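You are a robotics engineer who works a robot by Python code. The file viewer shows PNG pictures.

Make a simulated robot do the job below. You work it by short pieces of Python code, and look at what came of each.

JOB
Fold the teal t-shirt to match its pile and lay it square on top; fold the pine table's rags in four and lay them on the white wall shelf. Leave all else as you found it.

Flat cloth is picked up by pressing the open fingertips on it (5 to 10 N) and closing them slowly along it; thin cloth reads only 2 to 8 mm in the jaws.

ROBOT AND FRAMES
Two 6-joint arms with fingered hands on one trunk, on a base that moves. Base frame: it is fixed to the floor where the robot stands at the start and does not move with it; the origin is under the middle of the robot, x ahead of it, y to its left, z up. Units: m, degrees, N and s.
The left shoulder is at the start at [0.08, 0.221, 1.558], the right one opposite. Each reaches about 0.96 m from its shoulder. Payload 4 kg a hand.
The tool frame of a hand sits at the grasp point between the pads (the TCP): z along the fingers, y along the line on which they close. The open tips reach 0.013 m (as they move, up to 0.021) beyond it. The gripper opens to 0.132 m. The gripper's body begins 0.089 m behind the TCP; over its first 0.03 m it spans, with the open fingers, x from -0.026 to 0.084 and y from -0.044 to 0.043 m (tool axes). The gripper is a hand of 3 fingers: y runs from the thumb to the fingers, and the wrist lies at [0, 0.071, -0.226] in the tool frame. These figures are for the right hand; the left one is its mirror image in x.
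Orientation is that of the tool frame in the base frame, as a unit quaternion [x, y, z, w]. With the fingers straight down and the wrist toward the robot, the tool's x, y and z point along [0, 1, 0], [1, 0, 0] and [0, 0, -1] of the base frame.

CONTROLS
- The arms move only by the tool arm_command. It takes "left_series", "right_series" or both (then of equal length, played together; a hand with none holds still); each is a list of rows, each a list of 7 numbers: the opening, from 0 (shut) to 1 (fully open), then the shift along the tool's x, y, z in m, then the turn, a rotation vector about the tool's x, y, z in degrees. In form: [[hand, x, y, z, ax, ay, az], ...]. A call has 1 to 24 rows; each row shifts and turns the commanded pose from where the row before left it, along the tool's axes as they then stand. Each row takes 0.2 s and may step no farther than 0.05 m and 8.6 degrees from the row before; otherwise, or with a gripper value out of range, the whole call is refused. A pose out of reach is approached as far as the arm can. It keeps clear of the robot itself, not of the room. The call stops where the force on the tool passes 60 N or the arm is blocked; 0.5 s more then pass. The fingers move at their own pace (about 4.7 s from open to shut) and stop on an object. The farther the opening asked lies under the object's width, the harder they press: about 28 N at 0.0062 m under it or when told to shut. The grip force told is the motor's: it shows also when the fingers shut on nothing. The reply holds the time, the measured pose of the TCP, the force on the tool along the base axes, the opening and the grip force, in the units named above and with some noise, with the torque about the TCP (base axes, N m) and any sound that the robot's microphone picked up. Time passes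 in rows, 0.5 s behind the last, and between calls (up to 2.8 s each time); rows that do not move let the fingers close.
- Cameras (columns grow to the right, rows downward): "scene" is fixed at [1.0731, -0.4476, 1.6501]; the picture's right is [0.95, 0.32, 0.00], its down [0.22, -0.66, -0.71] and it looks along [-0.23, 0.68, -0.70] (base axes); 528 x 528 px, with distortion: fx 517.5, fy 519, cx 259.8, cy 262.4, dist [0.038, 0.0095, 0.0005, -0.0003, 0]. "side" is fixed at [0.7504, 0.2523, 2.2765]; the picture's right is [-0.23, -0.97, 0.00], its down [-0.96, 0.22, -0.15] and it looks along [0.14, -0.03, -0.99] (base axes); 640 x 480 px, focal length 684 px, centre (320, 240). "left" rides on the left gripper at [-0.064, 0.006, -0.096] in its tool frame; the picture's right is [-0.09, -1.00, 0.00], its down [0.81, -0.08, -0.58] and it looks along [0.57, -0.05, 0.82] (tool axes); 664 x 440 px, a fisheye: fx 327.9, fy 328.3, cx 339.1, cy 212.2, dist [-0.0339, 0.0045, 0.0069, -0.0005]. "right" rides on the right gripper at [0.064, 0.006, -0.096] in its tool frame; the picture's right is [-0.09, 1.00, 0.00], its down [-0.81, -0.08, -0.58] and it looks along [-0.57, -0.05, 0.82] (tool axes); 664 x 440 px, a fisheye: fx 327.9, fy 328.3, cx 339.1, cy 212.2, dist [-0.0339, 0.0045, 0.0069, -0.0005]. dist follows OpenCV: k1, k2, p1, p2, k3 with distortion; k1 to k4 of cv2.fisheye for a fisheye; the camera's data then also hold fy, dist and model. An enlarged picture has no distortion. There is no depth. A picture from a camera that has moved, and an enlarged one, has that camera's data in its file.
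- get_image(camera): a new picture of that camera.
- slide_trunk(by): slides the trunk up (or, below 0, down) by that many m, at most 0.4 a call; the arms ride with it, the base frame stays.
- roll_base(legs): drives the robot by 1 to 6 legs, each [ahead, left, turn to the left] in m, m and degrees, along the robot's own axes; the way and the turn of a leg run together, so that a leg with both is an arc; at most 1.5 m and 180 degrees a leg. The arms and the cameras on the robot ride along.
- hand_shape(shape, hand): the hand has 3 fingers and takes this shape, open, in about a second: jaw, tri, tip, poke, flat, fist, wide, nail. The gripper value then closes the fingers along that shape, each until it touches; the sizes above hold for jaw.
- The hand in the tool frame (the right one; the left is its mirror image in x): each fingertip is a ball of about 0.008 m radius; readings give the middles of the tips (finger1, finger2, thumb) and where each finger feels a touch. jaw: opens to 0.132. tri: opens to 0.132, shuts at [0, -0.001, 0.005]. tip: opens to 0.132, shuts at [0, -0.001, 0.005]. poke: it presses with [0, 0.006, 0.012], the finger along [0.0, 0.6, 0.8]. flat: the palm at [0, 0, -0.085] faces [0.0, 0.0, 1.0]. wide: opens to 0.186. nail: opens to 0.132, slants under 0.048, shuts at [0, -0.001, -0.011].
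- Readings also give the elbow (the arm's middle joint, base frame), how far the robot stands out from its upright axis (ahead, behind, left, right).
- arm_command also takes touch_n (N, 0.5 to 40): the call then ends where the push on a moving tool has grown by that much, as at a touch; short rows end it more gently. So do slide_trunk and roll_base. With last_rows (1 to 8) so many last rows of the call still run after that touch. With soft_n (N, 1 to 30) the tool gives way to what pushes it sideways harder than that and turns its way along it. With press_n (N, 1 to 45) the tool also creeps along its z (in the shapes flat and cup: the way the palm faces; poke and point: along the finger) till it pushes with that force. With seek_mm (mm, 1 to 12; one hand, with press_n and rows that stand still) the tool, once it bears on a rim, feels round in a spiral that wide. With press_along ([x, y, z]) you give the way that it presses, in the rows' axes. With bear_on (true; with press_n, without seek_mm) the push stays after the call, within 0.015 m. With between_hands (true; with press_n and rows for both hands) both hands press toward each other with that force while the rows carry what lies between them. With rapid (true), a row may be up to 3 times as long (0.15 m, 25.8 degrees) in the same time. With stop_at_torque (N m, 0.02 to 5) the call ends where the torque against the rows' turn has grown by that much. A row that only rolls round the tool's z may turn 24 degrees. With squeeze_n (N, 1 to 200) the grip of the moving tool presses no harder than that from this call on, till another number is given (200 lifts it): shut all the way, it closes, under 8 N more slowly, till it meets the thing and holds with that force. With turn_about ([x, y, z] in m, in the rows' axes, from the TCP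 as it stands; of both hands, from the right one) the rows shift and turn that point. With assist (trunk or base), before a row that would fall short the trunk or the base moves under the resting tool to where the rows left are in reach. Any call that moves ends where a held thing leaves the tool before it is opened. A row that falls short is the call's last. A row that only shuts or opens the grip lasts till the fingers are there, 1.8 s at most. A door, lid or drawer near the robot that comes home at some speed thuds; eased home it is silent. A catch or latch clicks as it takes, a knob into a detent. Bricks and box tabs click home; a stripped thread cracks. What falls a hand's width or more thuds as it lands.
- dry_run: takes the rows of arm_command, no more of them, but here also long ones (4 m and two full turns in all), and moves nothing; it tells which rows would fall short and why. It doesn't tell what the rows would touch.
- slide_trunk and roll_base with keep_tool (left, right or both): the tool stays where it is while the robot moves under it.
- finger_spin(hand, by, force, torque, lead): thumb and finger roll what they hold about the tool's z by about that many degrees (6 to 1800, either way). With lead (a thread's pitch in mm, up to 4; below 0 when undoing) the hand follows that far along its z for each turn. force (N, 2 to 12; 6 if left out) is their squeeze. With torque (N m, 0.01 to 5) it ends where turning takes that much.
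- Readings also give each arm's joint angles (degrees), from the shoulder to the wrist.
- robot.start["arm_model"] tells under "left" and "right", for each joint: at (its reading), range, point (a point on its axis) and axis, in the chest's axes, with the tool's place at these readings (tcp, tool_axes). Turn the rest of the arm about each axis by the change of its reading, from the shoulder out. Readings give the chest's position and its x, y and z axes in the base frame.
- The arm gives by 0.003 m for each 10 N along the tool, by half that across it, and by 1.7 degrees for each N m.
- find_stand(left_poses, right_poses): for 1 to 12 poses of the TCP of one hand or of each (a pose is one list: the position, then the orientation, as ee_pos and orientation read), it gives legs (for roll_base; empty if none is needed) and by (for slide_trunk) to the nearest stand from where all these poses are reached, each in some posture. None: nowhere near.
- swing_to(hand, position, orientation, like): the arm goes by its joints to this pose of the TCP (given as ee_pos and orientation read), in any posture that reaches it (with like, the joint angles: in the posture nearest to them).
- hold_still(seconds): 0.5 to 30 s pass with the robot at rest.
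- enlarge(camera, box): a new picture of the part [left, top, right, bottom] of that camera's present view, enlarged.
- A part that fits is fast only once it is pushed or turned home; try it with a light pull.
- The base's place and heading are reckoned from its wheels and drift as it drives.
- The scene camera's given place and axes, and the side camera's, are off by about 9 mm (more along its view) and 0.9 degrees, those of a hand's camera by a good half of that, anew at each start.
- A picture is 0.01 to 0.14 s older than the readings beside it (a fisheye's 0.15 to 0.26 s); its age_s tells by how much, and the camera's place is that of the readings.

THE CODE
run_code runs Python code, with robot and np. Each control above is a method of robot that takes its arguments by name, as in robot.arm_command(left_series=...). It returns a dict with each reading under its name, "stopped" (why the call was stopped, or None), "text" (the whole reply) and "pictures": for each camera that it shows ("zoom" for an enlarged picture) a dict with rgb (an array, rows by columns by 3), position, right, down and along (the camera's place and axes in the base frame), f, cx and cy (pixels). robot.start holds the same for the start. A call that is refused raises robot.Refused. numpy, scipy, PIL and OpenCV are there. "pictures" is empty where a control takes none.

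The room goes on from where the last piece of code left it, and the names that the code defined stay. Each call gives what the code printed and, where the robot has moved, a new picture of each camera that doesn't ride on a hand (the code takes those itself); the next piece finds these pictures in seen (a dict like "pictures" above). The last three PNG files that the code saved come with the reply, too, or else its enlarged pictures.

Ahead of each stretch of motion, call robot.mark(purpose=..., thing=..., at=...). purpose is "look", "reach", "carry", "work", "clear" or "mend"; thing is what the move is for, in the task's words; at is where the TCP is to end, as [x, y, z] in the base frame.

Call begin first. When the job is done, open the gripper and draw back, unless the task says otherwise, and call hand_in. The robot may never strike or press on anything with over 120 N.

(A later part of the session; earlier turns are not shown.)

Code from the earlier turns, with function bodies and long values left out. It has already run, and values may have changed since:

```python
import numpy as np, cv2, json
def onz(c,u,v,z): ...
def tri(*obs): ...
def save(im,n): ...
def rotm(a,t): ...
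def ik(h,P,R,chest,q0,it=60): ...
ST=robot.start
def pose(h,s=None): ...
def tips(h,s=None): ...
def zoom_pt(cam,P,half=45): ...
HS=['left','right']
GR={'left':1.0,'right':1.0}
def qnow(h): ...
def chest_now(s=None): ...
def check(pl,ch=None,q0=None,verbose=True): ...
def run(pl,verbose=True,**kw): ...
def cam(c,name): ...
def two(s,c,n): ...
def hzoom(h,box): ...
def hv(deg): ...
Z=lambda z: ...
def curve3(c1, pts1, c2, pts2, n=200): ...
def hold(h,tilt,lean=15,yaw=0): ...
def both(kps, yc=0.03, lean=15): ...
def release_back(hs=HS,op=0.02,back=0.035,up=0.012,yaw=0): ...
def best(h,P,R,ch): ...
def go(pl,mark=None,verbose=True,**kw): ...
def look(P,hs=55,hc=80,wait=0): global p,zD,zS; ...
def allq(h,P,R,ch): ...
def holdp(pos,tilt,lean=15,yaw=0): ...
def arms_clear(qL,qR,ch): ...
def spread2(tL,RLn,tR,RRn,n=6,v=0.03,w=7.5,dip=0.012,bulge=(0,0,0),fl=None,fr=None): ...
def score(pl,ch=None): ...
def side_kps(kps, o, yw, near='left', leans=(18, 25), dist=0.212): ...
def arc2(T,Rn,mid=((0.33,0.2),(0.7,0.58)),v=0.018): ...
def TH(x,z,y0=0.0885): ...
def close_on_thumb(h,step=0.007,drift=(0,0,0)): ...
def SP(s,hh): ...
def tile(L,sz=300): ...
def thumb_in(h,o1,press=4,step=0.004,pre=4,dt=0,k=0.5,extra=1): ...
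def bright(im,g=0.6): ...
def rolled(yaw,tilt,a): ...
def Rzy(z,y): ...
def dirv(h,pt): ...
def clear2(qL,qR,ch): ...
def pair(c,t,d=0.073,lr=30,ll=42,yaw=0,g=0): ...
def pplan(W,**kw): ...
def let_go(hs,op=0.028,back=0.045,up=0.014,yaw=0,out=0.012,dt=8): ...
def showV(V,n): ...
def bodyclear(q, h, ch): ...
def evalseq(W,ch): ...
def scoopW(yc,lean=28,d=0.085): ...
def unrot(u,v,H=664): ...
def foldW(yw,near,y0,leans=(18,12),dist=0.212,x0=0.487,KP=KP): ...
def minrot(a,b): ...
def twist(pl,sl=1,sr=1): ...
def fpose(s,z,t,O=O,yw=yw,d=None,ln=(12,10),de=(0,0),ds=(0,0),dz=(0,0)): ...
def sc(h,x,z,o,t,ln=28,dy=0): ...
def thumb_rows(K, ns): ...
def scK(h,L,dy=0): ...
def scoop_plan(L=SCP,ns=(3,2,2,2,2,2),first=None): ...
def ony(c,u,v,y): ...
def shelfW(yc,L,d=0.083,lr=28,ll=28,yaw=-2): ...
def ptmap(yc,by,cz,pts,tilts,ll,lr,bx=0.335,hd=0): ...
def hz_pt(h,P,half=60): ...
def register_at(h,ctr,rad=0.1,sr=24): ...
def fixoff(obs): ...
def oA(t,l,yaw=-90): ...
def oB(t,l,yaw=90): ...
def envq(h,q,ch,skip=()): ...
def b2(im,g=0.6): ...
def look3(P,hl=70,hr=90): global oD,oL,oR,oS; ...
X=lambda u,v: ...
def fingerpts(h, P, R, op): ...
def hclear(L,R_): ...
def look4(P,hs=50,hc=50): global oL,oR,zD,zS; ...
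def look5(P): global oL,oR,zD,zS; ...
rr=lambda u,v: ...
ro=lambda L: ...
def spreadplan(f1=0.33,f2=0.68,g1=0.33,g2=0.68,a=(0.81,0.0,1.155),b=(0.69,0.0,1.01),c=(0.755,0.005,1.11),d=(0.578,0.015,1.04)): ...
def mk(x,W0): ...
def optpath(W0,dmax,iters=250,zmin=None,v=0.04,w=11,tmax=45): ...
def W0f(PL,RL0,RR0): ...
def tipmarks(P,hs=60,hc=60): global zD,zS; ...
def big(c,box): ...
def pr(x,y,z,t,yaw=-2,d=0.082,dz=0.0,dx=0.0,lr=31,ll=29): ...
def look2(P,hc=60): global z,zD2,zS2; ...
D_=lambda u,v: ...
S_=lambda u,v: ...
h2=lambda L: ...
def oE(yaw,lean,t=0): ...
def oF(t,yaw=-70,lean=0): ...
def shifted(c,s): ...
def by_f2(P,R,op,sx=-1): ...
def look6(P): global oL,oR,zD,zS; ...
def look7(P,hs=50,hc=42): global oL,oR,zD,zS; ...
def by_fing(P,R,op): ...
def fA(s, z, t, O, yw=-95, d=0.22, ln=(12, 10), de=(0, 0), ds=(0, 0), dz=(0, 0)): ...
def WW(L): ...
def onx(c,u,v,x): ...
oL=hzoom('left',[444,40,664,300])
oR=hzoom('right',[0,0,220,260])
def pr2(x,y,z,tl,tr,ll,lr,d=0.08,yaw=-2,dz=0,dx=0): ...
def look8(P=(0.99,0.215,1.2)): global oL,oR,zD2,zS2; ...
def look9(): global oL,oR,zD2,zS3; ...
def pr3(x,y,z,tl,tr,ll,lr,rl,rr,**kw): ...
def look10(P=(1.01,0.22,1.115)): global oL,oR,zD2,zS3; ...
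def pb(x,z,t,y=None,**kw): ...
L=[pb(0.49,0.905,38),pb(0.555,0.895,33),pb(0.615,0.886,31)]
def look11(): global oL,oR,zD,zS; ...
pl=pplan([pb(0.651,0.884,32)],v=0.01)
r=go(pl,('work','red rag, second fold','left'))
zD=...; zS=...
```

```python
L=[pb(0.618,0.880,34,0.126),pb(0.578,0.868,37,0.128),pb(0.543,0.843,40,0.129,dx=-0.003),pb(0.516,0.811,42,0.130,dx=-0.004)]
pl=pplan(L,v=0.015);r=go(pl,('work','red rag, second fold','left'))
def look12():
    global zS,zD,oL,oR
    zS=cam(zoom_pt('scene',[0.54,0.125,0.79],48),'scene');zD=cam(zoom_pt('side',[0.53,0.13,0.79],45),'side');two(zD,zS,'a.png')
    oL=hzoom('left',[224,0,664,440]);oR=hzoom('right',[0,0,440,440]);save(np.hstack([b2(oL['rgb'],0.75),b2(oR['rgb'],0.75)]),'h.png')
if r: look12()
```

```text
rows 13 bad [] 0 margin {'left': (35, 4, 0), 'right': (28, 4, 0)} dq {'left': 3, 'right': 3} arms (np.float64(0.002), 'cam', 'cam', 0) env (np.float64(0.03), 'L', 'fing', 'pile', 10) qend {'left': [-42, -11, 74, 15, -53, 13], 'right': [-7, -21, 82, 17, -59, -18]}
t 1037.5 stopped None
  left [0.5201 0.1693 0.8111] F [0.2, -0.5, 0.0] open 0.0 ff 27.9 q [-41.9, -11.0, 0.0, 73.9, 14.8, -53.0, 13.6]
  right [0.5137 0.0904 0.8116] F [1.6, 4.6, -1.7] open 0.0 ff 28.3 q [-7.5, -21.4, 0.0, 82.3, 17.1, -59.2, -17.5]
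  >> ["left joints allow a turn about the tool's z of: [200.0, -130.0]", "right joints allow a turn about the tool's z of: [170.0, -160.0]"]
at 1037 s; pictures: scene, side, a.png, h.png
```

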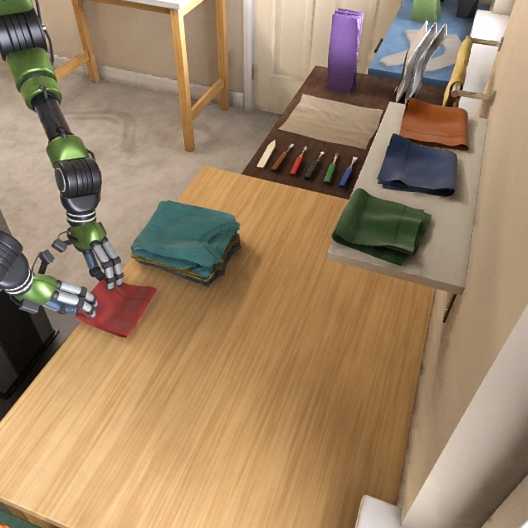

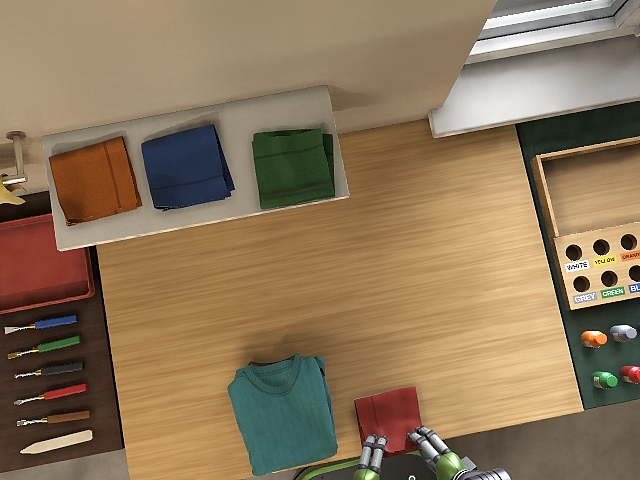

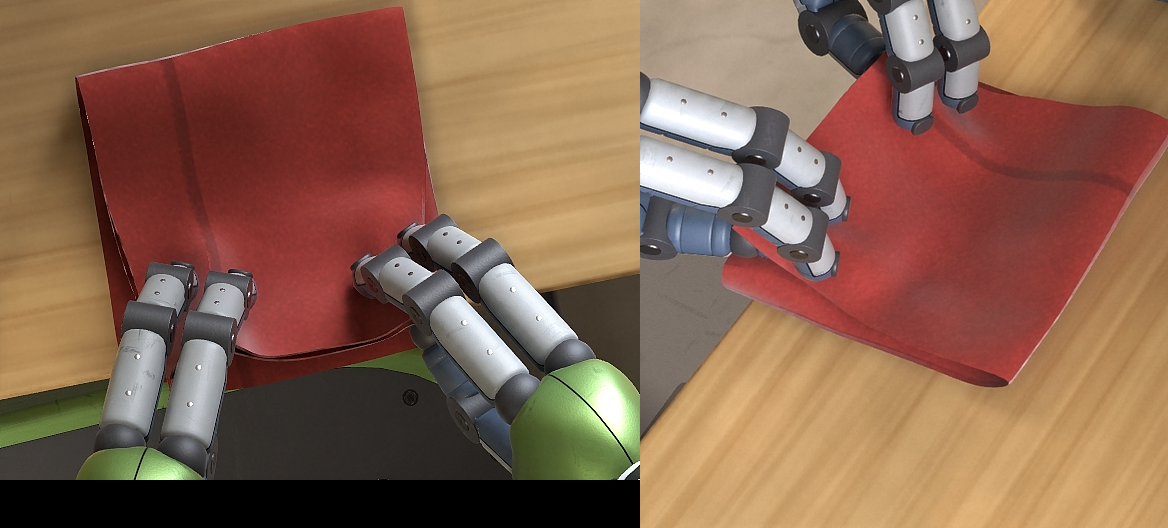

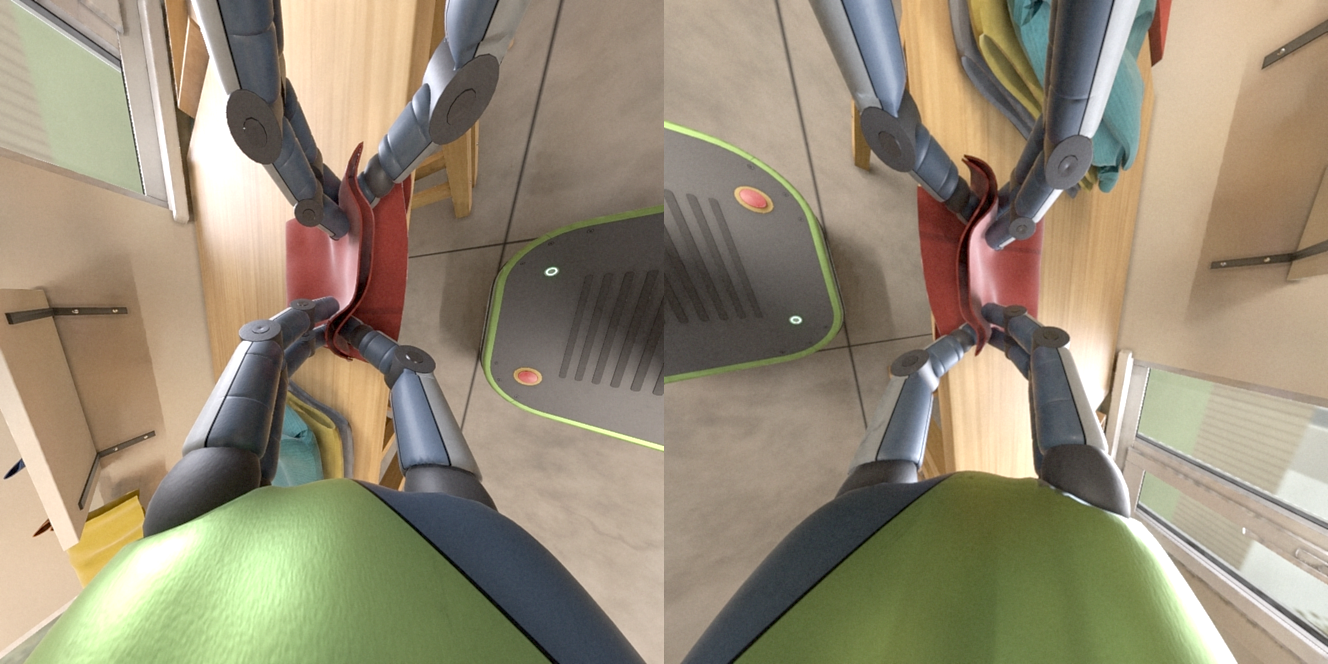

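```python
def RH(h,t,ln=None,rl=4):
    ln=ln or (25 if h=='left' else 24)
    return hold(h,t,ln,-2)@rotm([0,0,1],np.radians(rl if h=='left' else -rl))
pl={};YT={'left':0.1695,'right':0.0895};XO={'left':0.002,'right':-0.002}
for h in HS:
    P,R=pose(h);t0=P+R@np.array([0,-0.009,0.004]);y=t0[1]
    K=[(t0,R,0.0),(t0+[-0.011,0,0.001],R,0.018),(t0+[-0.03,0,0.001],RH(h,45),0.03),(np.array([0.452+XO[h],y,0.802]),RH(h,48),0.046),(np.array([0.445+XO[h],YT[h],0.772]),RH(h,50),0.063),(np.array([0.459+XO[h],YT[h]+(0.003 if h=='left' else -0.001),0.744]),RH(h,50),0.075)]
    pl[h]=thumb_rows(K,[4,2,3,3,4]);print(h,[(pl[h][-1][0]+pl[h][-1][1]@[sx*0.012,0.0455,0.005]).round(4) for sx in (1,-1)])
r=go(pl,('clear','red rag, second fold','left'))
if r: look12();print(tips('left').round(4),tips('right').round(4))
```

```text
left [array([0.5227, 0.175 , 0.8123]), array([0.5131, 0.1536, 0.8175])]
right [array([0.5105, 0.1038, 0.8173]), array([0.5183, 0.0816, 0.8123])]
rows 16 bad [] 0 margin {'left': (48, 1, 8), 'right': (36, 1, 8)} dq {'left': 4, 'right': 2} arms (np.float64(0.0), 'cam', 'cam', 3) env (np.float64(0.031), 'L', 'fing', 'pile', 0) qend {'left': [-51, -12, 65, 8, -36, 23], 'right': [-8, -23, 73, 22, -41, -25]}
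t 1041.2 stopped None
  left [0.4853 0.172  0.782 ] F [0.0, 2.8, 0.1] open 0.0745 ff 0.2 q [-51.3, -12.6, 0.0, 66.1, 8.1, -36.2, 22.7]
  right [0.4805 0.0884 0.7819] F [1.0, 1.6, -1.1] open 0.0749 ff 0.0 q [-8.1, -23.9, 0.0, 73.8, 21.8, -41.3, -25.8]
  >> ["left joints allow a turn about the tool's z of: [130.0, -110.0]", "right joints allow a turn about the tool's z of: [170.0, -170.0]"]
[[0.5119 0.1558 0.8167]
 [0.5212 0.176  0.812 ]
 [0.4591 0.1746 0.743 ]] [[0.5085 0.1034 0.8173]
 [0.5156 0.0816 0.8116]
 [0.4547 0.0883 0.7436]]
at 1041 s; pictures: scene, side, a.png, h.png
```

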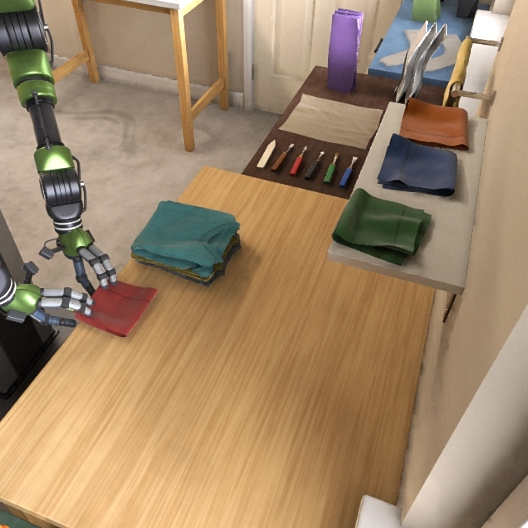

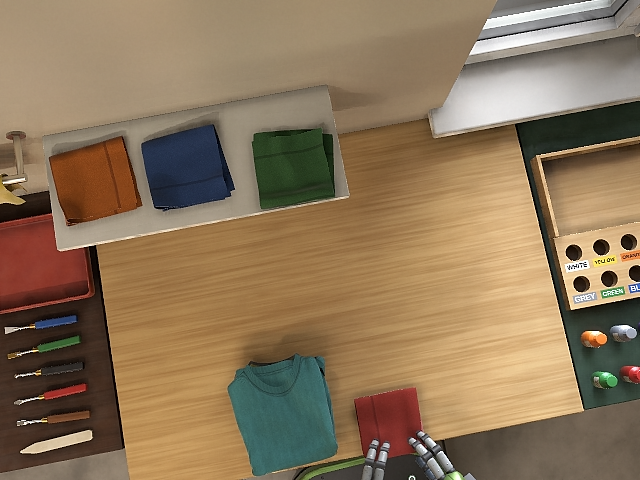

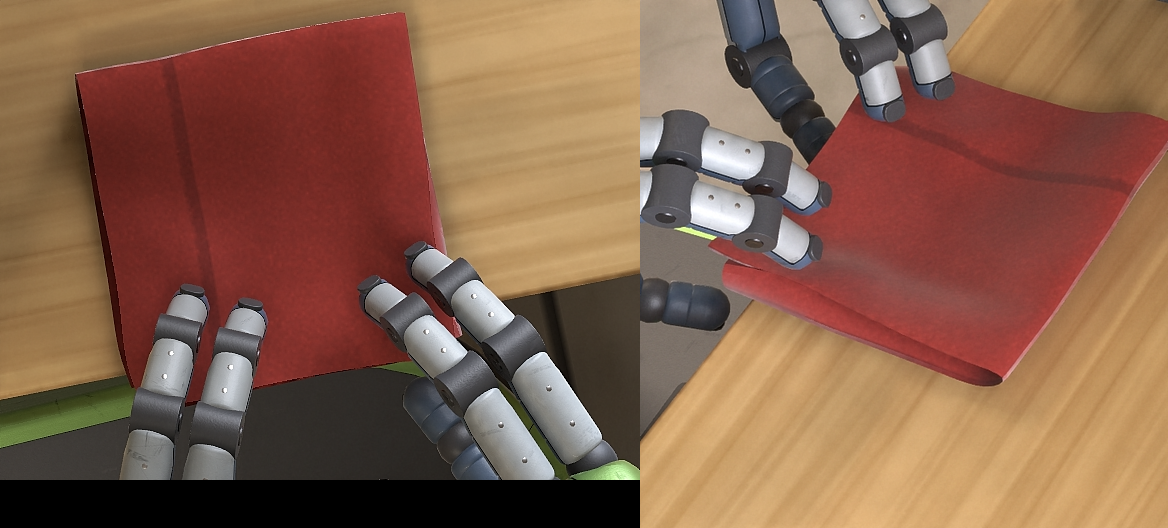

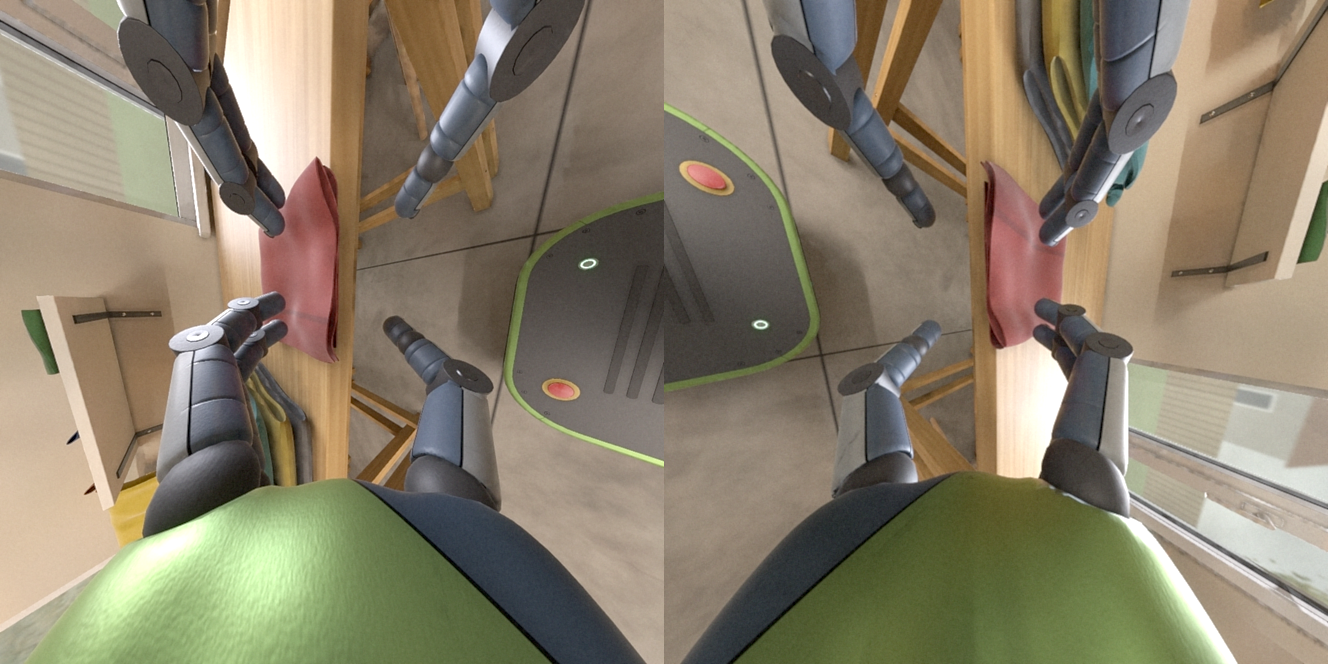

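```python
pl={}
for h in HS:
    P,R=pose(h);d=np.array([0.003,0,-0.012]);g=GR[h]
    pl[h]=[(P+d*f,R,g) for f in (0.5,1.0)]+[(P+d+Z(-0.003*i),R,g) for i in range(1,5)]
robot.mark(purpose='reach',thing='red rag, the folded square',at=pl['left'][-2][0].round(3).tolist())
r=run(pl,touch_n=3.5);print(tips('left').round(4),tips('right').round(4))
if r['stopped']:
    rows={};fs=[0.08,0.26,0.5,0.74,0.92,1.0];d=-0.025*hv(-2)
    for h in HS:
        P,R=pose(h);dl=R.T@d;rows[h+'_series']=[[GR[h],0,0,0,0,0,0]]+[[GR[h]]+(dl*(b-a)).tolist()+[0,0,0] for a,b in zip([0]+fs[:-1],fs)]
    print({h:(pose(h)[1].T@np.array([0,0,-1.])).round(3) for h in HS})
```

```text
t 1043.2 stopped None
  left [0.4889 0.1713 0.7589] F [-0.1, 2.2, 2.5] open 0.0756 ff 0.1 q [-50.7, -8.9, 0.0, 57.2, 9.3, -31.0, 20.7]
  right [0.4838 0.0882 0.7585] F [0.1, 1.7, 1.0] open 0.0756 ff 0.1 q [-7.8, -20.3, 0.0, 65.9, 23.9, -37.2, -28.8]
  >> ["left joints allow a turn about the tool's z of: [100.0, -90.0]", "right joints allow a turn about the tool's z of: [100.0, -130.0]"]
[[0.5154 0.1551 0.7937]
 [0.5261 0.1759 0.7914]
 [0.4628 0.1738 0.7198]] [[0.5117 0.1032 0.794 ]
 [0.5208 0.081  0.7904]
 [0.4581 0.0881 0.7201]]
at 1043 s; pictures: scene, side
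```

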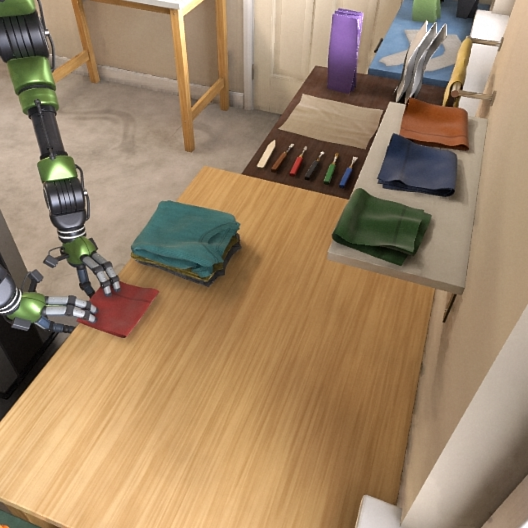

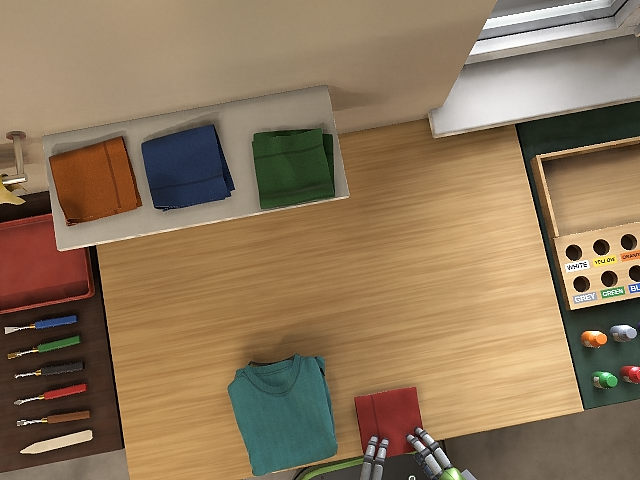

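```python
pl={};d=-0.023*hv(-2)
for h in HS:
    P,R=pose(h);pl[h]=[(P+d*f+Z(-0.001),R,GR[h]) for f in (0.06,0.25,0.5,0.75,0.93,1.0)]
robot.mark(purpose='work',thing='red rag, slide the square over the table edge',at=pl['left'][-1][0].round(3).tolist())
r=run(pl);print(tips('left').round(4),tips('right').round(4))
look12();oL=hzoom('left',[350,80,500,260]);oR=hzoom('right',[164,80,314,260]);save(np.hstack([b2(oL['rgb'],0.7),b2(oR['rgb'],0.7)]),'h.png')
```

```text
t 1045.5 stopped None
  left [0.4671 0.171  0.7593] F [2.8, 2.4, 5.4] open 0.0752 ff 0.0 q [-55.9, -10.7, 0.0, 58.8, 6.2, -30.0, 28.2]
  right [0.462  0.0892 0.758 ] F [2.7, 1.6, 2.7] open 0.076 ff 0.0 q [-10.2, -22.8, 0.0, 66.9, 24.3, -35.0, -27.2]
  >> ["left joints allow a turn about the tool's z of: [100.0, -90.0]", "right joints allow a turn about the tool's z of: [100.0, -130.0]"]
[[0.4934 0.1549 0.7943]
 [0.5037 0.1748 0.791 ]
 [0.4413 0.1735 0.7201]] [[0.4908 0.1042 0.794 ]
 [0.4989 0.082  0.79  ]
 [0.4364 0.0891 0.7196]]
at 1046 s; pictures: scene, side, a.png, h.png
```

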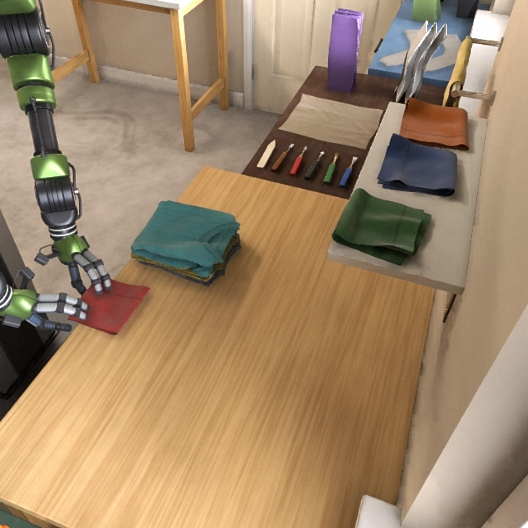

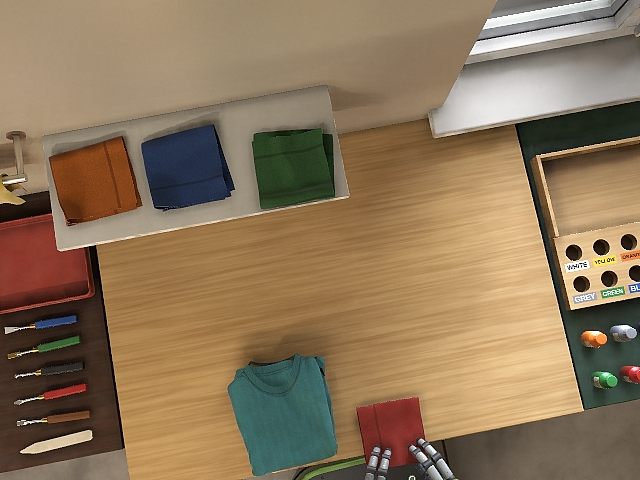

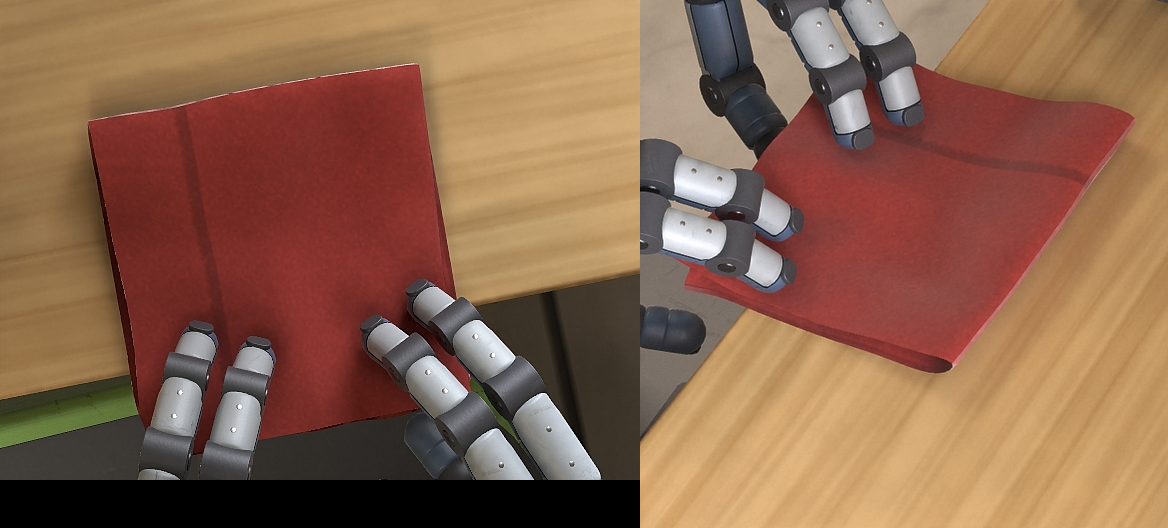

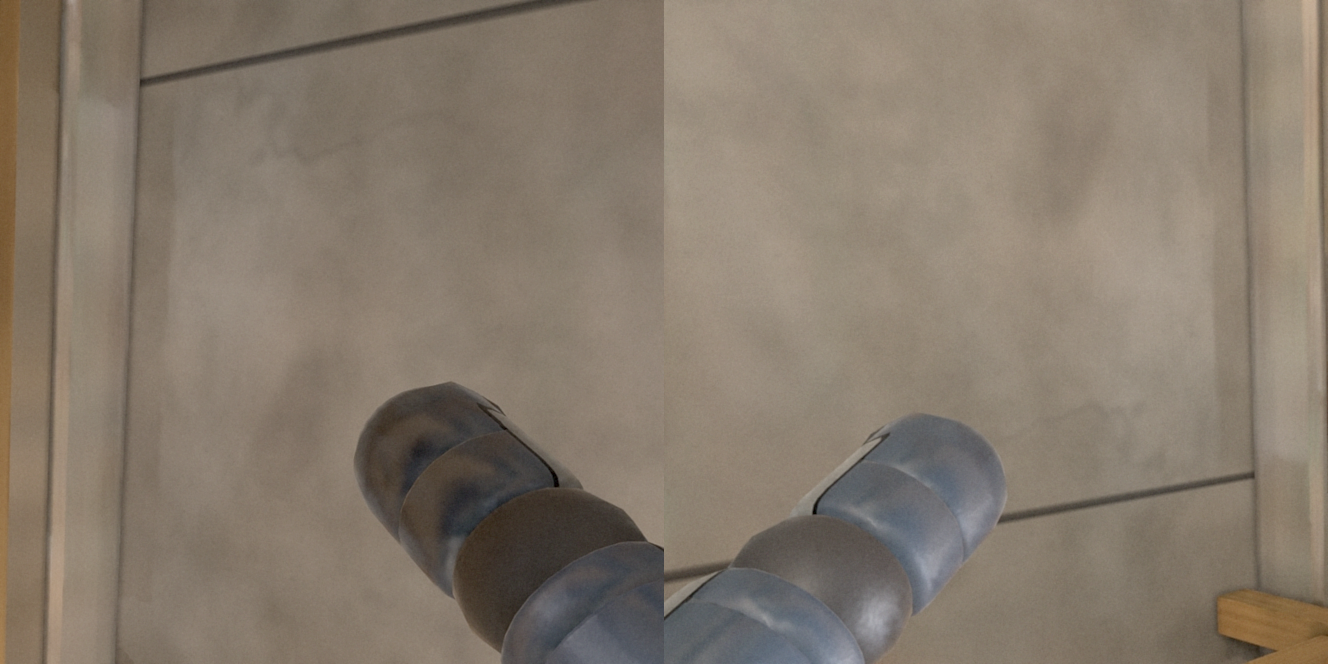

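```python
pl={};YT={'left':0.168,'right':0.0875};XO={'left':0.0,'right':-0.004}
for h in HS:
    P,R=pose(h);t0=P+R@np.array([0,-(0.075/2+0.009),0.004])
    K=[(t0,R,0.075)]+[(np.array([x+XO[h],t0[1]+(YT[h]-t0[1])*f,z]),RH(h,t),o) for x,z,o,t,f in ((0.446,0.733,0.072,53,0.1),(0.476,0.738,0.066,59,0.8),(0.4835,0.752,0.054,59,1),(0.4835,0.770,0.040,57,1),(0.4835,0.785,0.028,55,1))]
    pl[h]=thumb_rows(K,[2,3,3,3,3])
r=go(pl,('reach','red rag, the folded square','left'))
def look13():
    global zS,zD,oL,oR
    oL=hzoom('left',[240,60,520,340]);oR=hzoom('right',[144,60,424,340]);save(np.hstack([b2(oL['rgb'],0.7),b2(oR['rgb'],0.7)]),'h.png')
    zS=cam(zoom_pt('scene',[0.52,0.125,0.79],48),'scene');zD=cam(zoom_pt('side',[0.53,0.13,0.79],45),'side');two(zD,zS,'a.png')
if r: look13();print(tips('left').round(4),tips('right').round(4))
```

```text
rows 14 bad [] 0 margin {'left': (50, 0, 1), 'right': (40, 1, 12)} dq {'left': 4, 'right': 2} arms (np.float64(0.006), 'cam', 'cam', 4) env (np.float64(0.043), 'L', 'fing', 'pile', 7) qend {'left': [-53, -14, 70, 1, -35, 29], 'right': [-8, -26, 78, 22, -38, -26]}
t 1048.9 stopped None
  left [0.4925 0.1687 0.8047] F [1.0, 2.8, -1.3] open 0.0258 ff 0.0 q [-53.8, -14.4, 0.0, 70.4, 0.7, -35.4, 30.3]
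  right [0.4889 0.0871 0.8053] F [1.0, 2.1, -2.2] open 0.0179 ff 6.3 q [-8.2, -26.3, 0.0, 78.1, 21.8, -38.4, -26.5]
  >> ["left joints allow a turn about the tool's z of: [140.0, -110.0]", "right joints allow a turn about the tool's z of: [170.0, -170.0]"]
[[0.5021 0.1533 0.8215]
 [0.5127 0.1766 0.8164]
 [0.4831 0.1697 0.7854]] [[0.4941 0.0999 0.816 ]
 [0.5018 0.0774 0.8115]
 [0.4835 0.0864 0.7995]]
at 1050 s; pictures: scene, side, h.png, a.png
```

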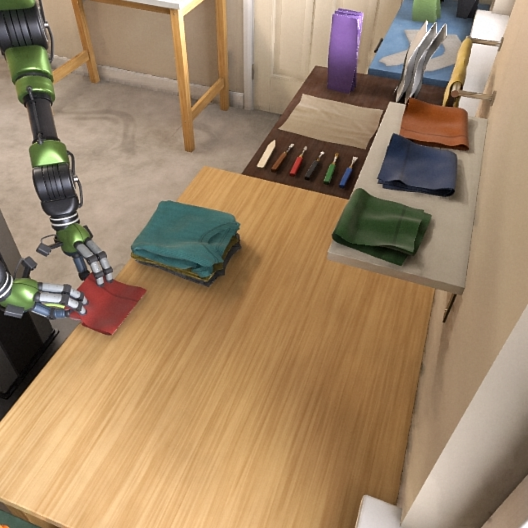

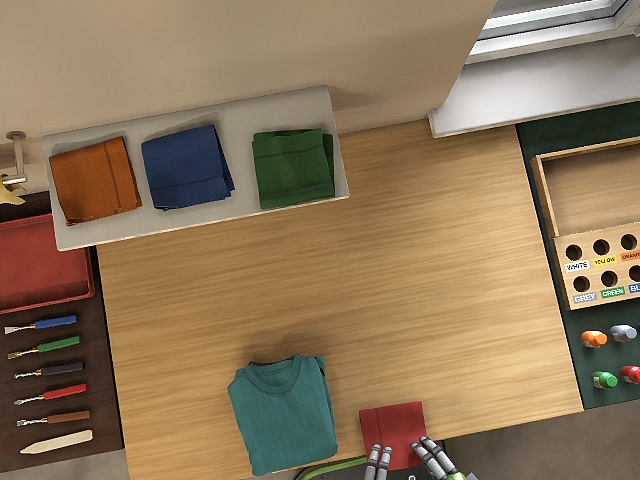

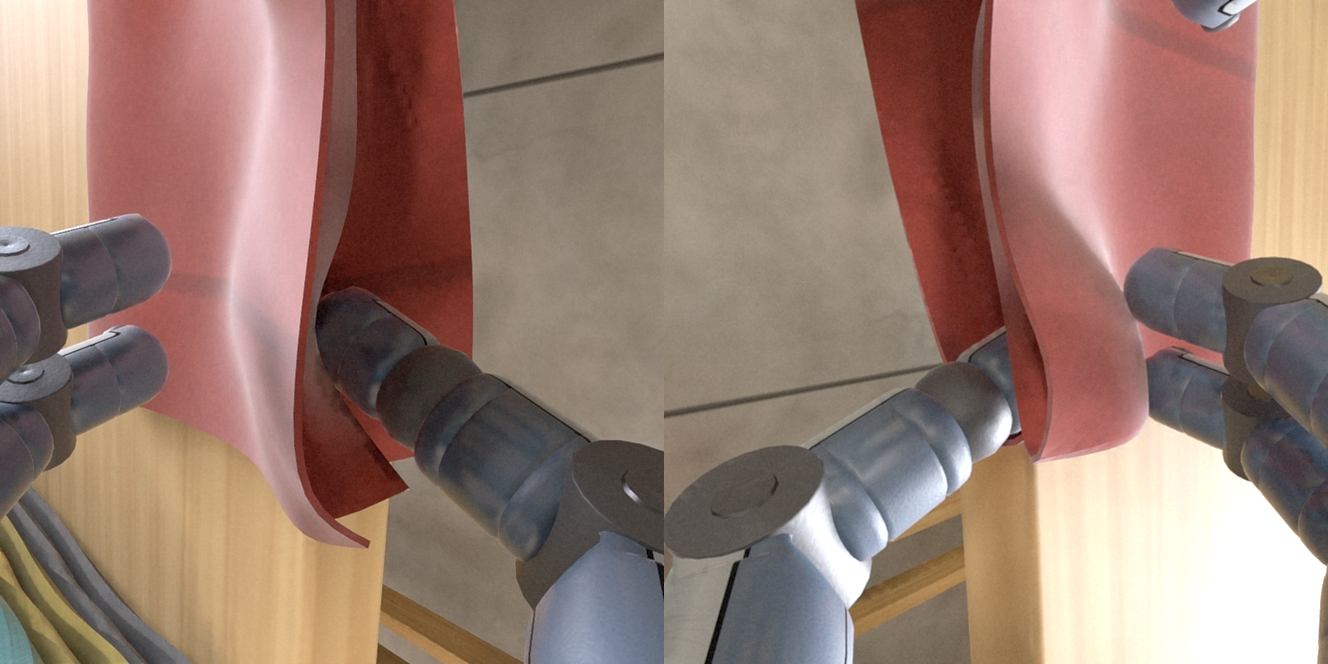

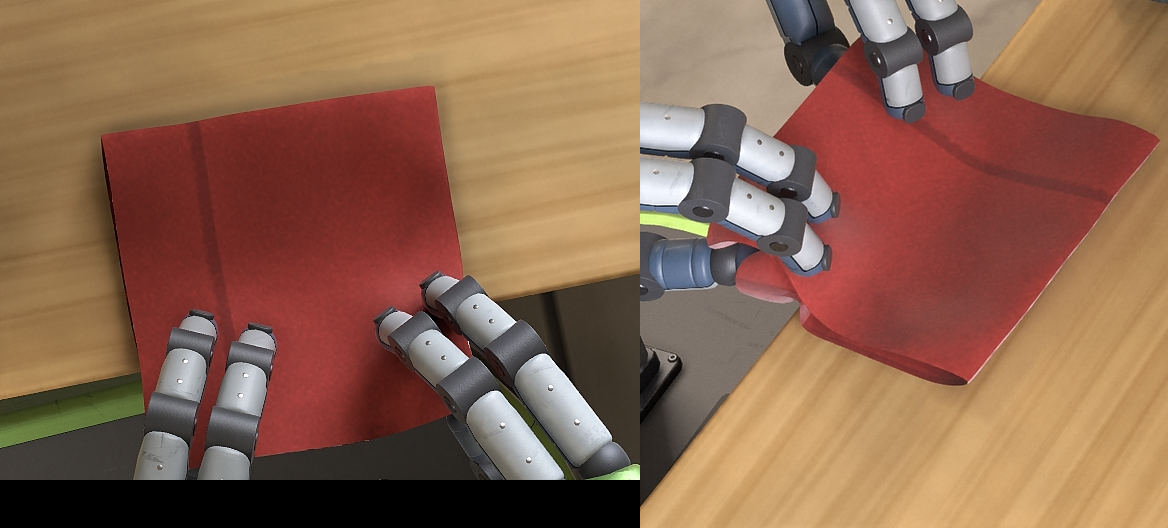

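```python
oL=hzoom('left',[290,0,570,280]);oR=hzoom('right',[94,0,374,280]);save(np.hstack([b2(oL['rgb'],0.55),b2(oR['rgb'],0.55)]),'h.png');print(GR,ST['right_fingertips'],[ (k,ST[k]) for k in ST if 'touch' in k])
```

```text
{'left': 0.21212121212121213, 'right': 0.21212121212121213} [[0.0119, 0.0124, 0.0032], [-0.0123, 0.0118, 0.0028], [0.0002, -0.0078, -0.0013]] []
at 1050 s; pictures: h.png
```

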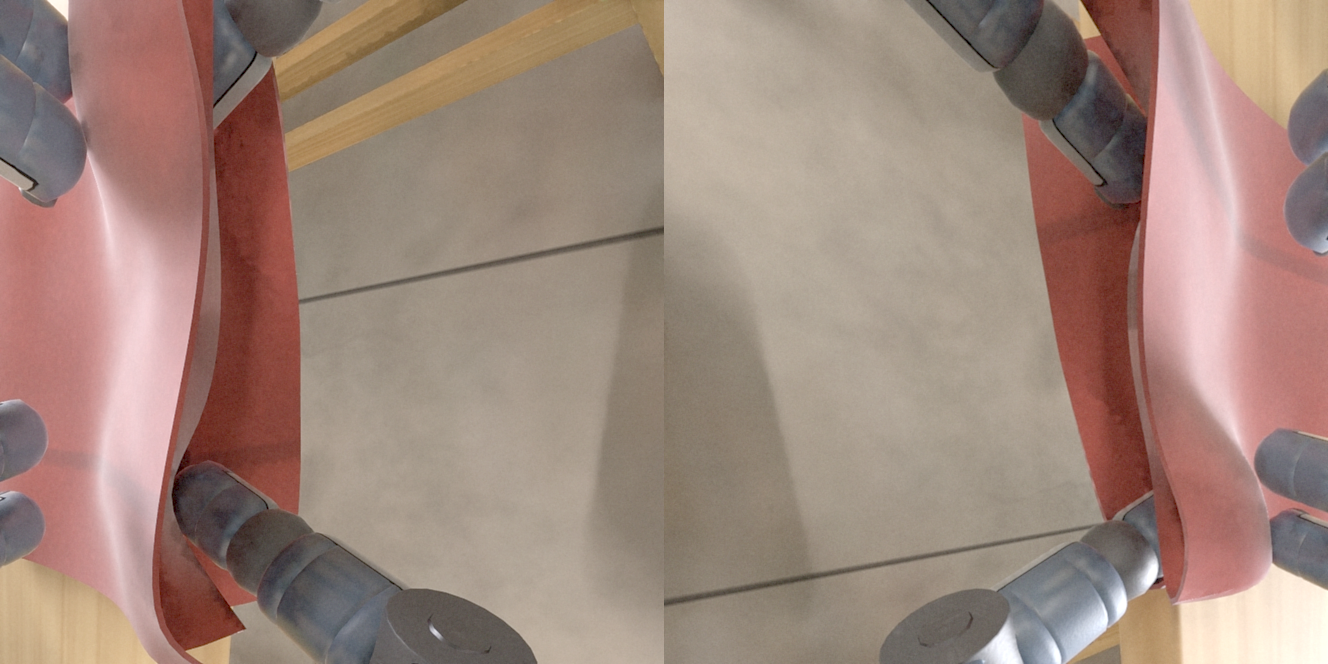

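```python
print('stripe end',tri((oL,300,448),(oR,1039-664,238)))
C=curve3(oL,[(298,510),(300,380),(296,280),(288,170),(276,75)],oR,[(1022-664,115),(1030-664,190),(1042-664,270),(1058-664,350),(1078-664,440),(1104-664,518)])
print('on x planes',[[onx(oL,u,v,x).round(3) for x in (0.465,0.475,0.485)] for u,v in ((300,448),(280,100))])
print('scene corner',[onz(zS,740-640,290,z).round(3) for z in (0.75,0.76,0.77)])
print('crease far',[onz(zD,u,v,0.79).round(3) for u,v in ((102,135),(435,86))])
```

```text
stripe end (array([0.4821, 0.1557, 0.7507]), [0.0001, 0.0001])
(298, 510) [379. 275.] [0.5903 0.1944 0.5817] 0.0
(300, 380) [390. 332.] [0.4951 0.1356 0.7327] 0.0
(296, 280) [409. 417.] [0.4927 0.1095 0.741 ] 0.0
(288, 170) [428. 481.] [0.4811 0.0923 0.7635] 0.0
(276, 75) [440. 518.] [0.4695 0.0862 0.7842] 0.0005
on x planes [[array([0.465, 0.156, 0.777]), array([0.475, 0.156, 0.762]), array([0.485, 0.156, 0.746])], [array([0.465, 0.095, 0.79 ]), array([0.475, 0.085, 0.776]), array([0.485, 0.075, 0.762])]]
scene corner [array([0.443, 0.089, 0.75 ]), array([0.449, 0.083, 0.76 ]), array([0.456, 0.077, 0.77 ])]
crease far [array([0.584, 0.187, 0.79 ]), array([0.574, 0.054, 0.79 ])]
at 1050 s; pictures: none, as the robot has not moved
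```

```python
def rescoop(h,y,xo,t0,o0):
    P,R=pose(h)
    KK=((0.456,0.783,0.04,55,3),(0.439,0.766,0.056,56,3),(0.441,0.733,0.074,59,4),(0.466,0.717,0.087,63,3),(0.499,0.717,0.093,65,3),(0.501,0.728,0.087,66,2),(0.493,0.739,0.078,66,2),(0.476,0.749,0.068,64,2),(0.466,0.766,0.058,61,2),(0.465,0.783,0.05,59,2),(0.470,0.793,0.047,58,1),(0.480,0.795,0.044,56,2))
    K=[(t0,R,o0)]+[(np.array([x+xo,y,z]),RH(h,t),o) for x,z,o,t,n in KK]
    return thumb_rows(K,[k[4] for k in KK])
P,R=pose('left');sl=rescoop('left',0.163,0,P+R@np.array([0,-(0.028/2+0.009),0.004]),0.028)
PR,RR=pose('right');pl={'left':sl,'right':[(PR,RR,0.0)]*len(sl)}
check(pl);print(min(hclear((a[0],a[1],a[2]*0.132),(PR,RR,0))[0] for a in sl),len(sl))
q=qnow('left');ch=chest_now();out=[]
for P,R,g in sl: q,e=ik('left',P,R,ch,q);out.append(q[3:].round().astype(int).tolist())
print(out)
print('sides',[onz(zD,u,v,0.79).round(3) for u,v in ((138,365),(470,345))])
```

```text
rows 29 bad [] 0 margin {'left': (41, 0, 9), 'right': (40, 1, 0)} dq {'left': 5, 'right': 0} arms (np.float64(0.005), 'cam', 'cam', 27) env (np.float64(0.029), 'L', 'palm', 'table', 15) qend {'left': [-55, -15, 74, -1, -38, 32], 'right': [-8, -26, 78, 22, -39, -27]}
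(0.0054, 'cam', 'cam') 29
[[0, -35, 33], [-2, -35, 36], [-3, -35, 39], [-5, -34, 42], [-6, -34, 44], [-8, -33, 47], [-10, -31, 49], [-12, -29, 51], [-14, -27, 53], [-17, -25, 56], [-20, -23, 57], [-24, -21, 59], [-28, -19, 62], [-28, -18, 60], [-28, -17, 58], [-28, -16, 56], [-28, -17, 56], [-28, -18, 56], [-28, -19, 57], [-28, -20, 58], [-26, -22, 56], [-23, -24, 56], [-19, -27, 52], [-15, -29, 49], [-12, -31, 46], [-10, -33, 44], [-6, -36, 39], [-4, -36, 36], [-1, -38, 32]]
sides [array([0.495, 0.193, 0.79 ]), array([0.474, 0.064, 0.79 ])]
at 1050 s; pictures: none, as the robot has not moved
```

```python
r=go(pl,('mend','red rag, get the left thumb under all four layers','left'))
if r: look13();print(tips('left').round(4),tips('right').round(4))
```

```text
rows 29 bad [] 0 margin {'left': (41, 0, 9), 'right': (40, 1, 0)} dq {'left': 5, 'right': 0} arms (np.float64(0.005), 'cam', 'cam', 27) env (np.float64(0.029), 'L', 'palm', 'table', 15) qend {'left': [-55, -15, 74, -1, -38, 32], 'right': [-8, -26, 78, 22, -39, -27]}
  >> ["left joints allow a turn about the tool's z of: [60.0, -10.0]", "right joints allow a turn about the tool's z of: [170.0, -170.0]"]
t 1056.5 stopped None
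  left [0.4934 0.1624 0.8234] F [0.1, 2.4, -1.0] open 0.0448 ff 0.0 q [-55.2, -15.8, 0.0, 74.8, -1.6, -37.5, 33.0]
  right [0.489  0.0869 0.8058] F [1.0, 1.9, -2.0] open 0.0118 ff 28.0 q [-8.2, -26.4, 0.0, 78.2, 21.8, -38.5, -26.5]
  >> ["left joints allow a turn about the tool's z of: [210.0, -110.0]", "right joints allow a turn about the tool's z of: [170.0, -170.0]"]
[[0.5079 0.1473 0.8485]
 [0.5185 0.1682 0.8434]
 [0.4798 0.1638 0.795 ]] [[0.4937 0.0996 0.8155]
 [0.501  0.0773 0.81  ]
 [0.4858 0.0859 0.8027]]
at 1056 s; pictures: scene, side, h.png, a.png
```

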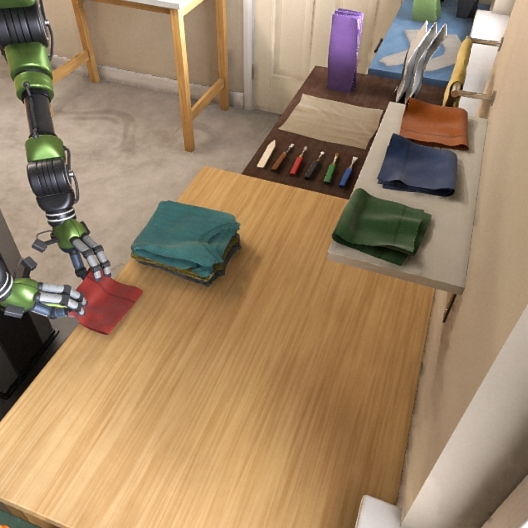

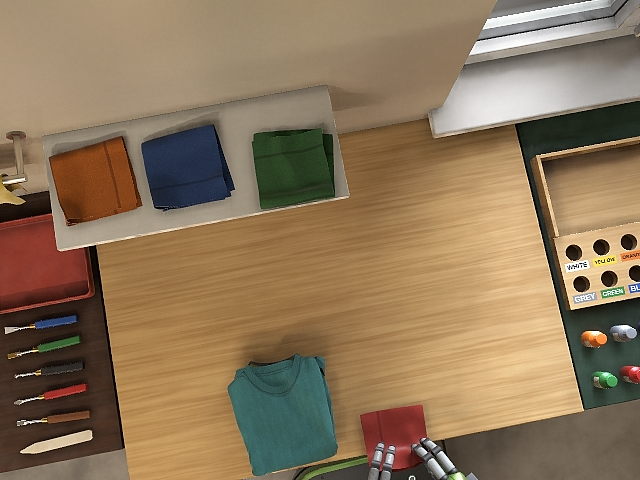

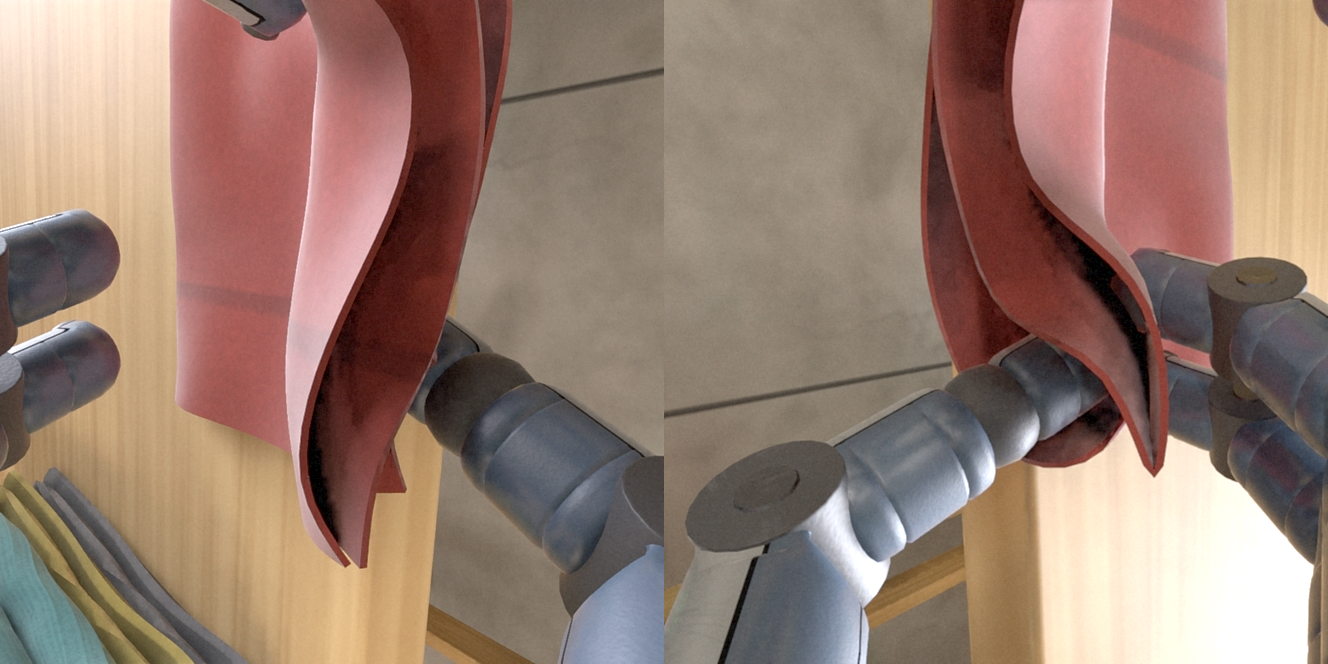

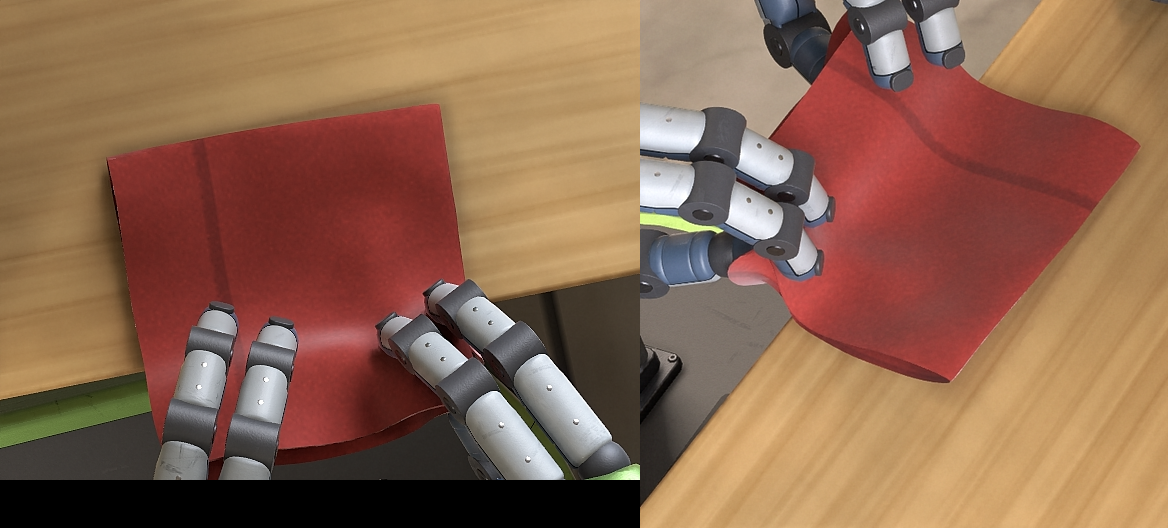

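```python
t=tips('left')[2];oR=hz_pt('right',t,60);oL=hz_pt('left',t,75);save(np.hstack([b2(oL['rgb'],0.55),b2(oR['rgb'],0.55)]),'h.png')
```

```text
at 1056 s; pictures: h.png
```

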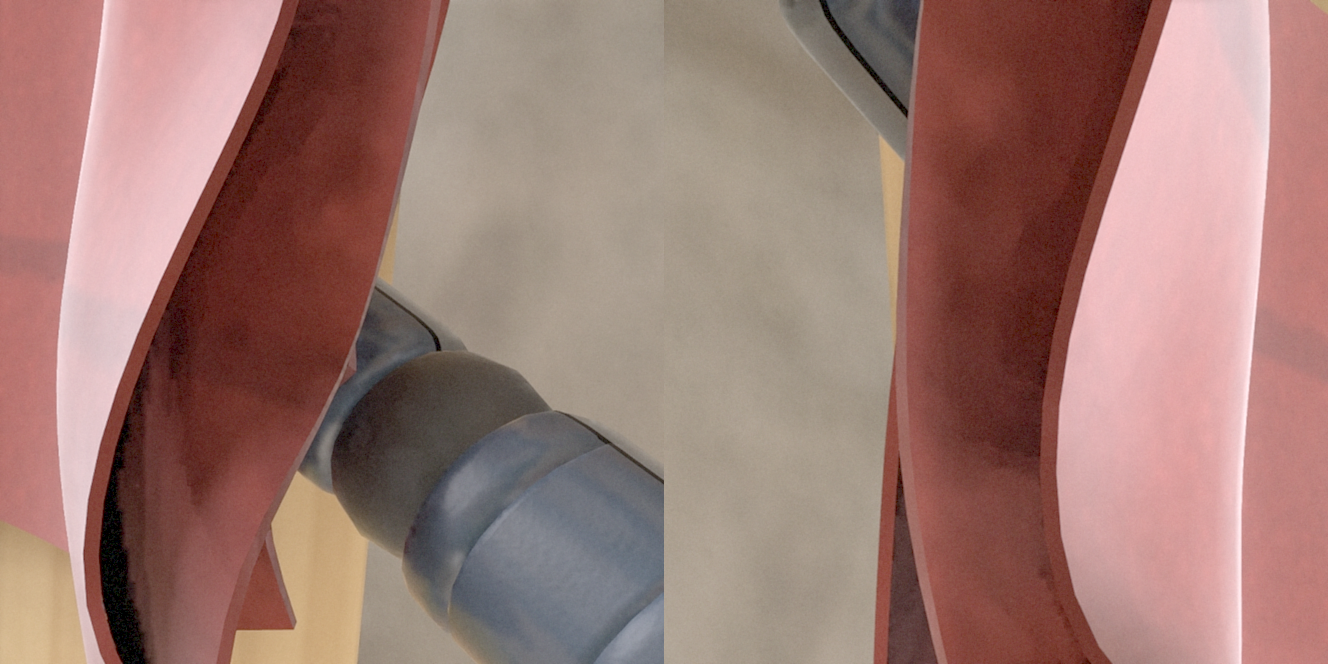

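```python
oL=hzoom('left',[260,0,600,340]);oR=hzoom('right',[104,0,404,300]);save(np.hstack([b2(oL['rgb'],0.55),b2(oR['rgb'],0.55)]),'h.png')
zD=cam(zoom_pt('side',[0.47,0.13,0.8],34),'side');zS=cam(zoom_pt('scene',[0.48,0.10,0.79],28),'scene');save(np.hstack([np.pad(b2(zD['rgb'],0.6),((0,48),(0,0),(0,0))),b2(zS['rgb'],0.6)]),'a.png')
print(oL['position'],oR['position'])
```

```text
[0.4002 0.15   0.8931] [0.398  0.1097 0.8816]
at 1056 s; pictures: h.png, a.png
```

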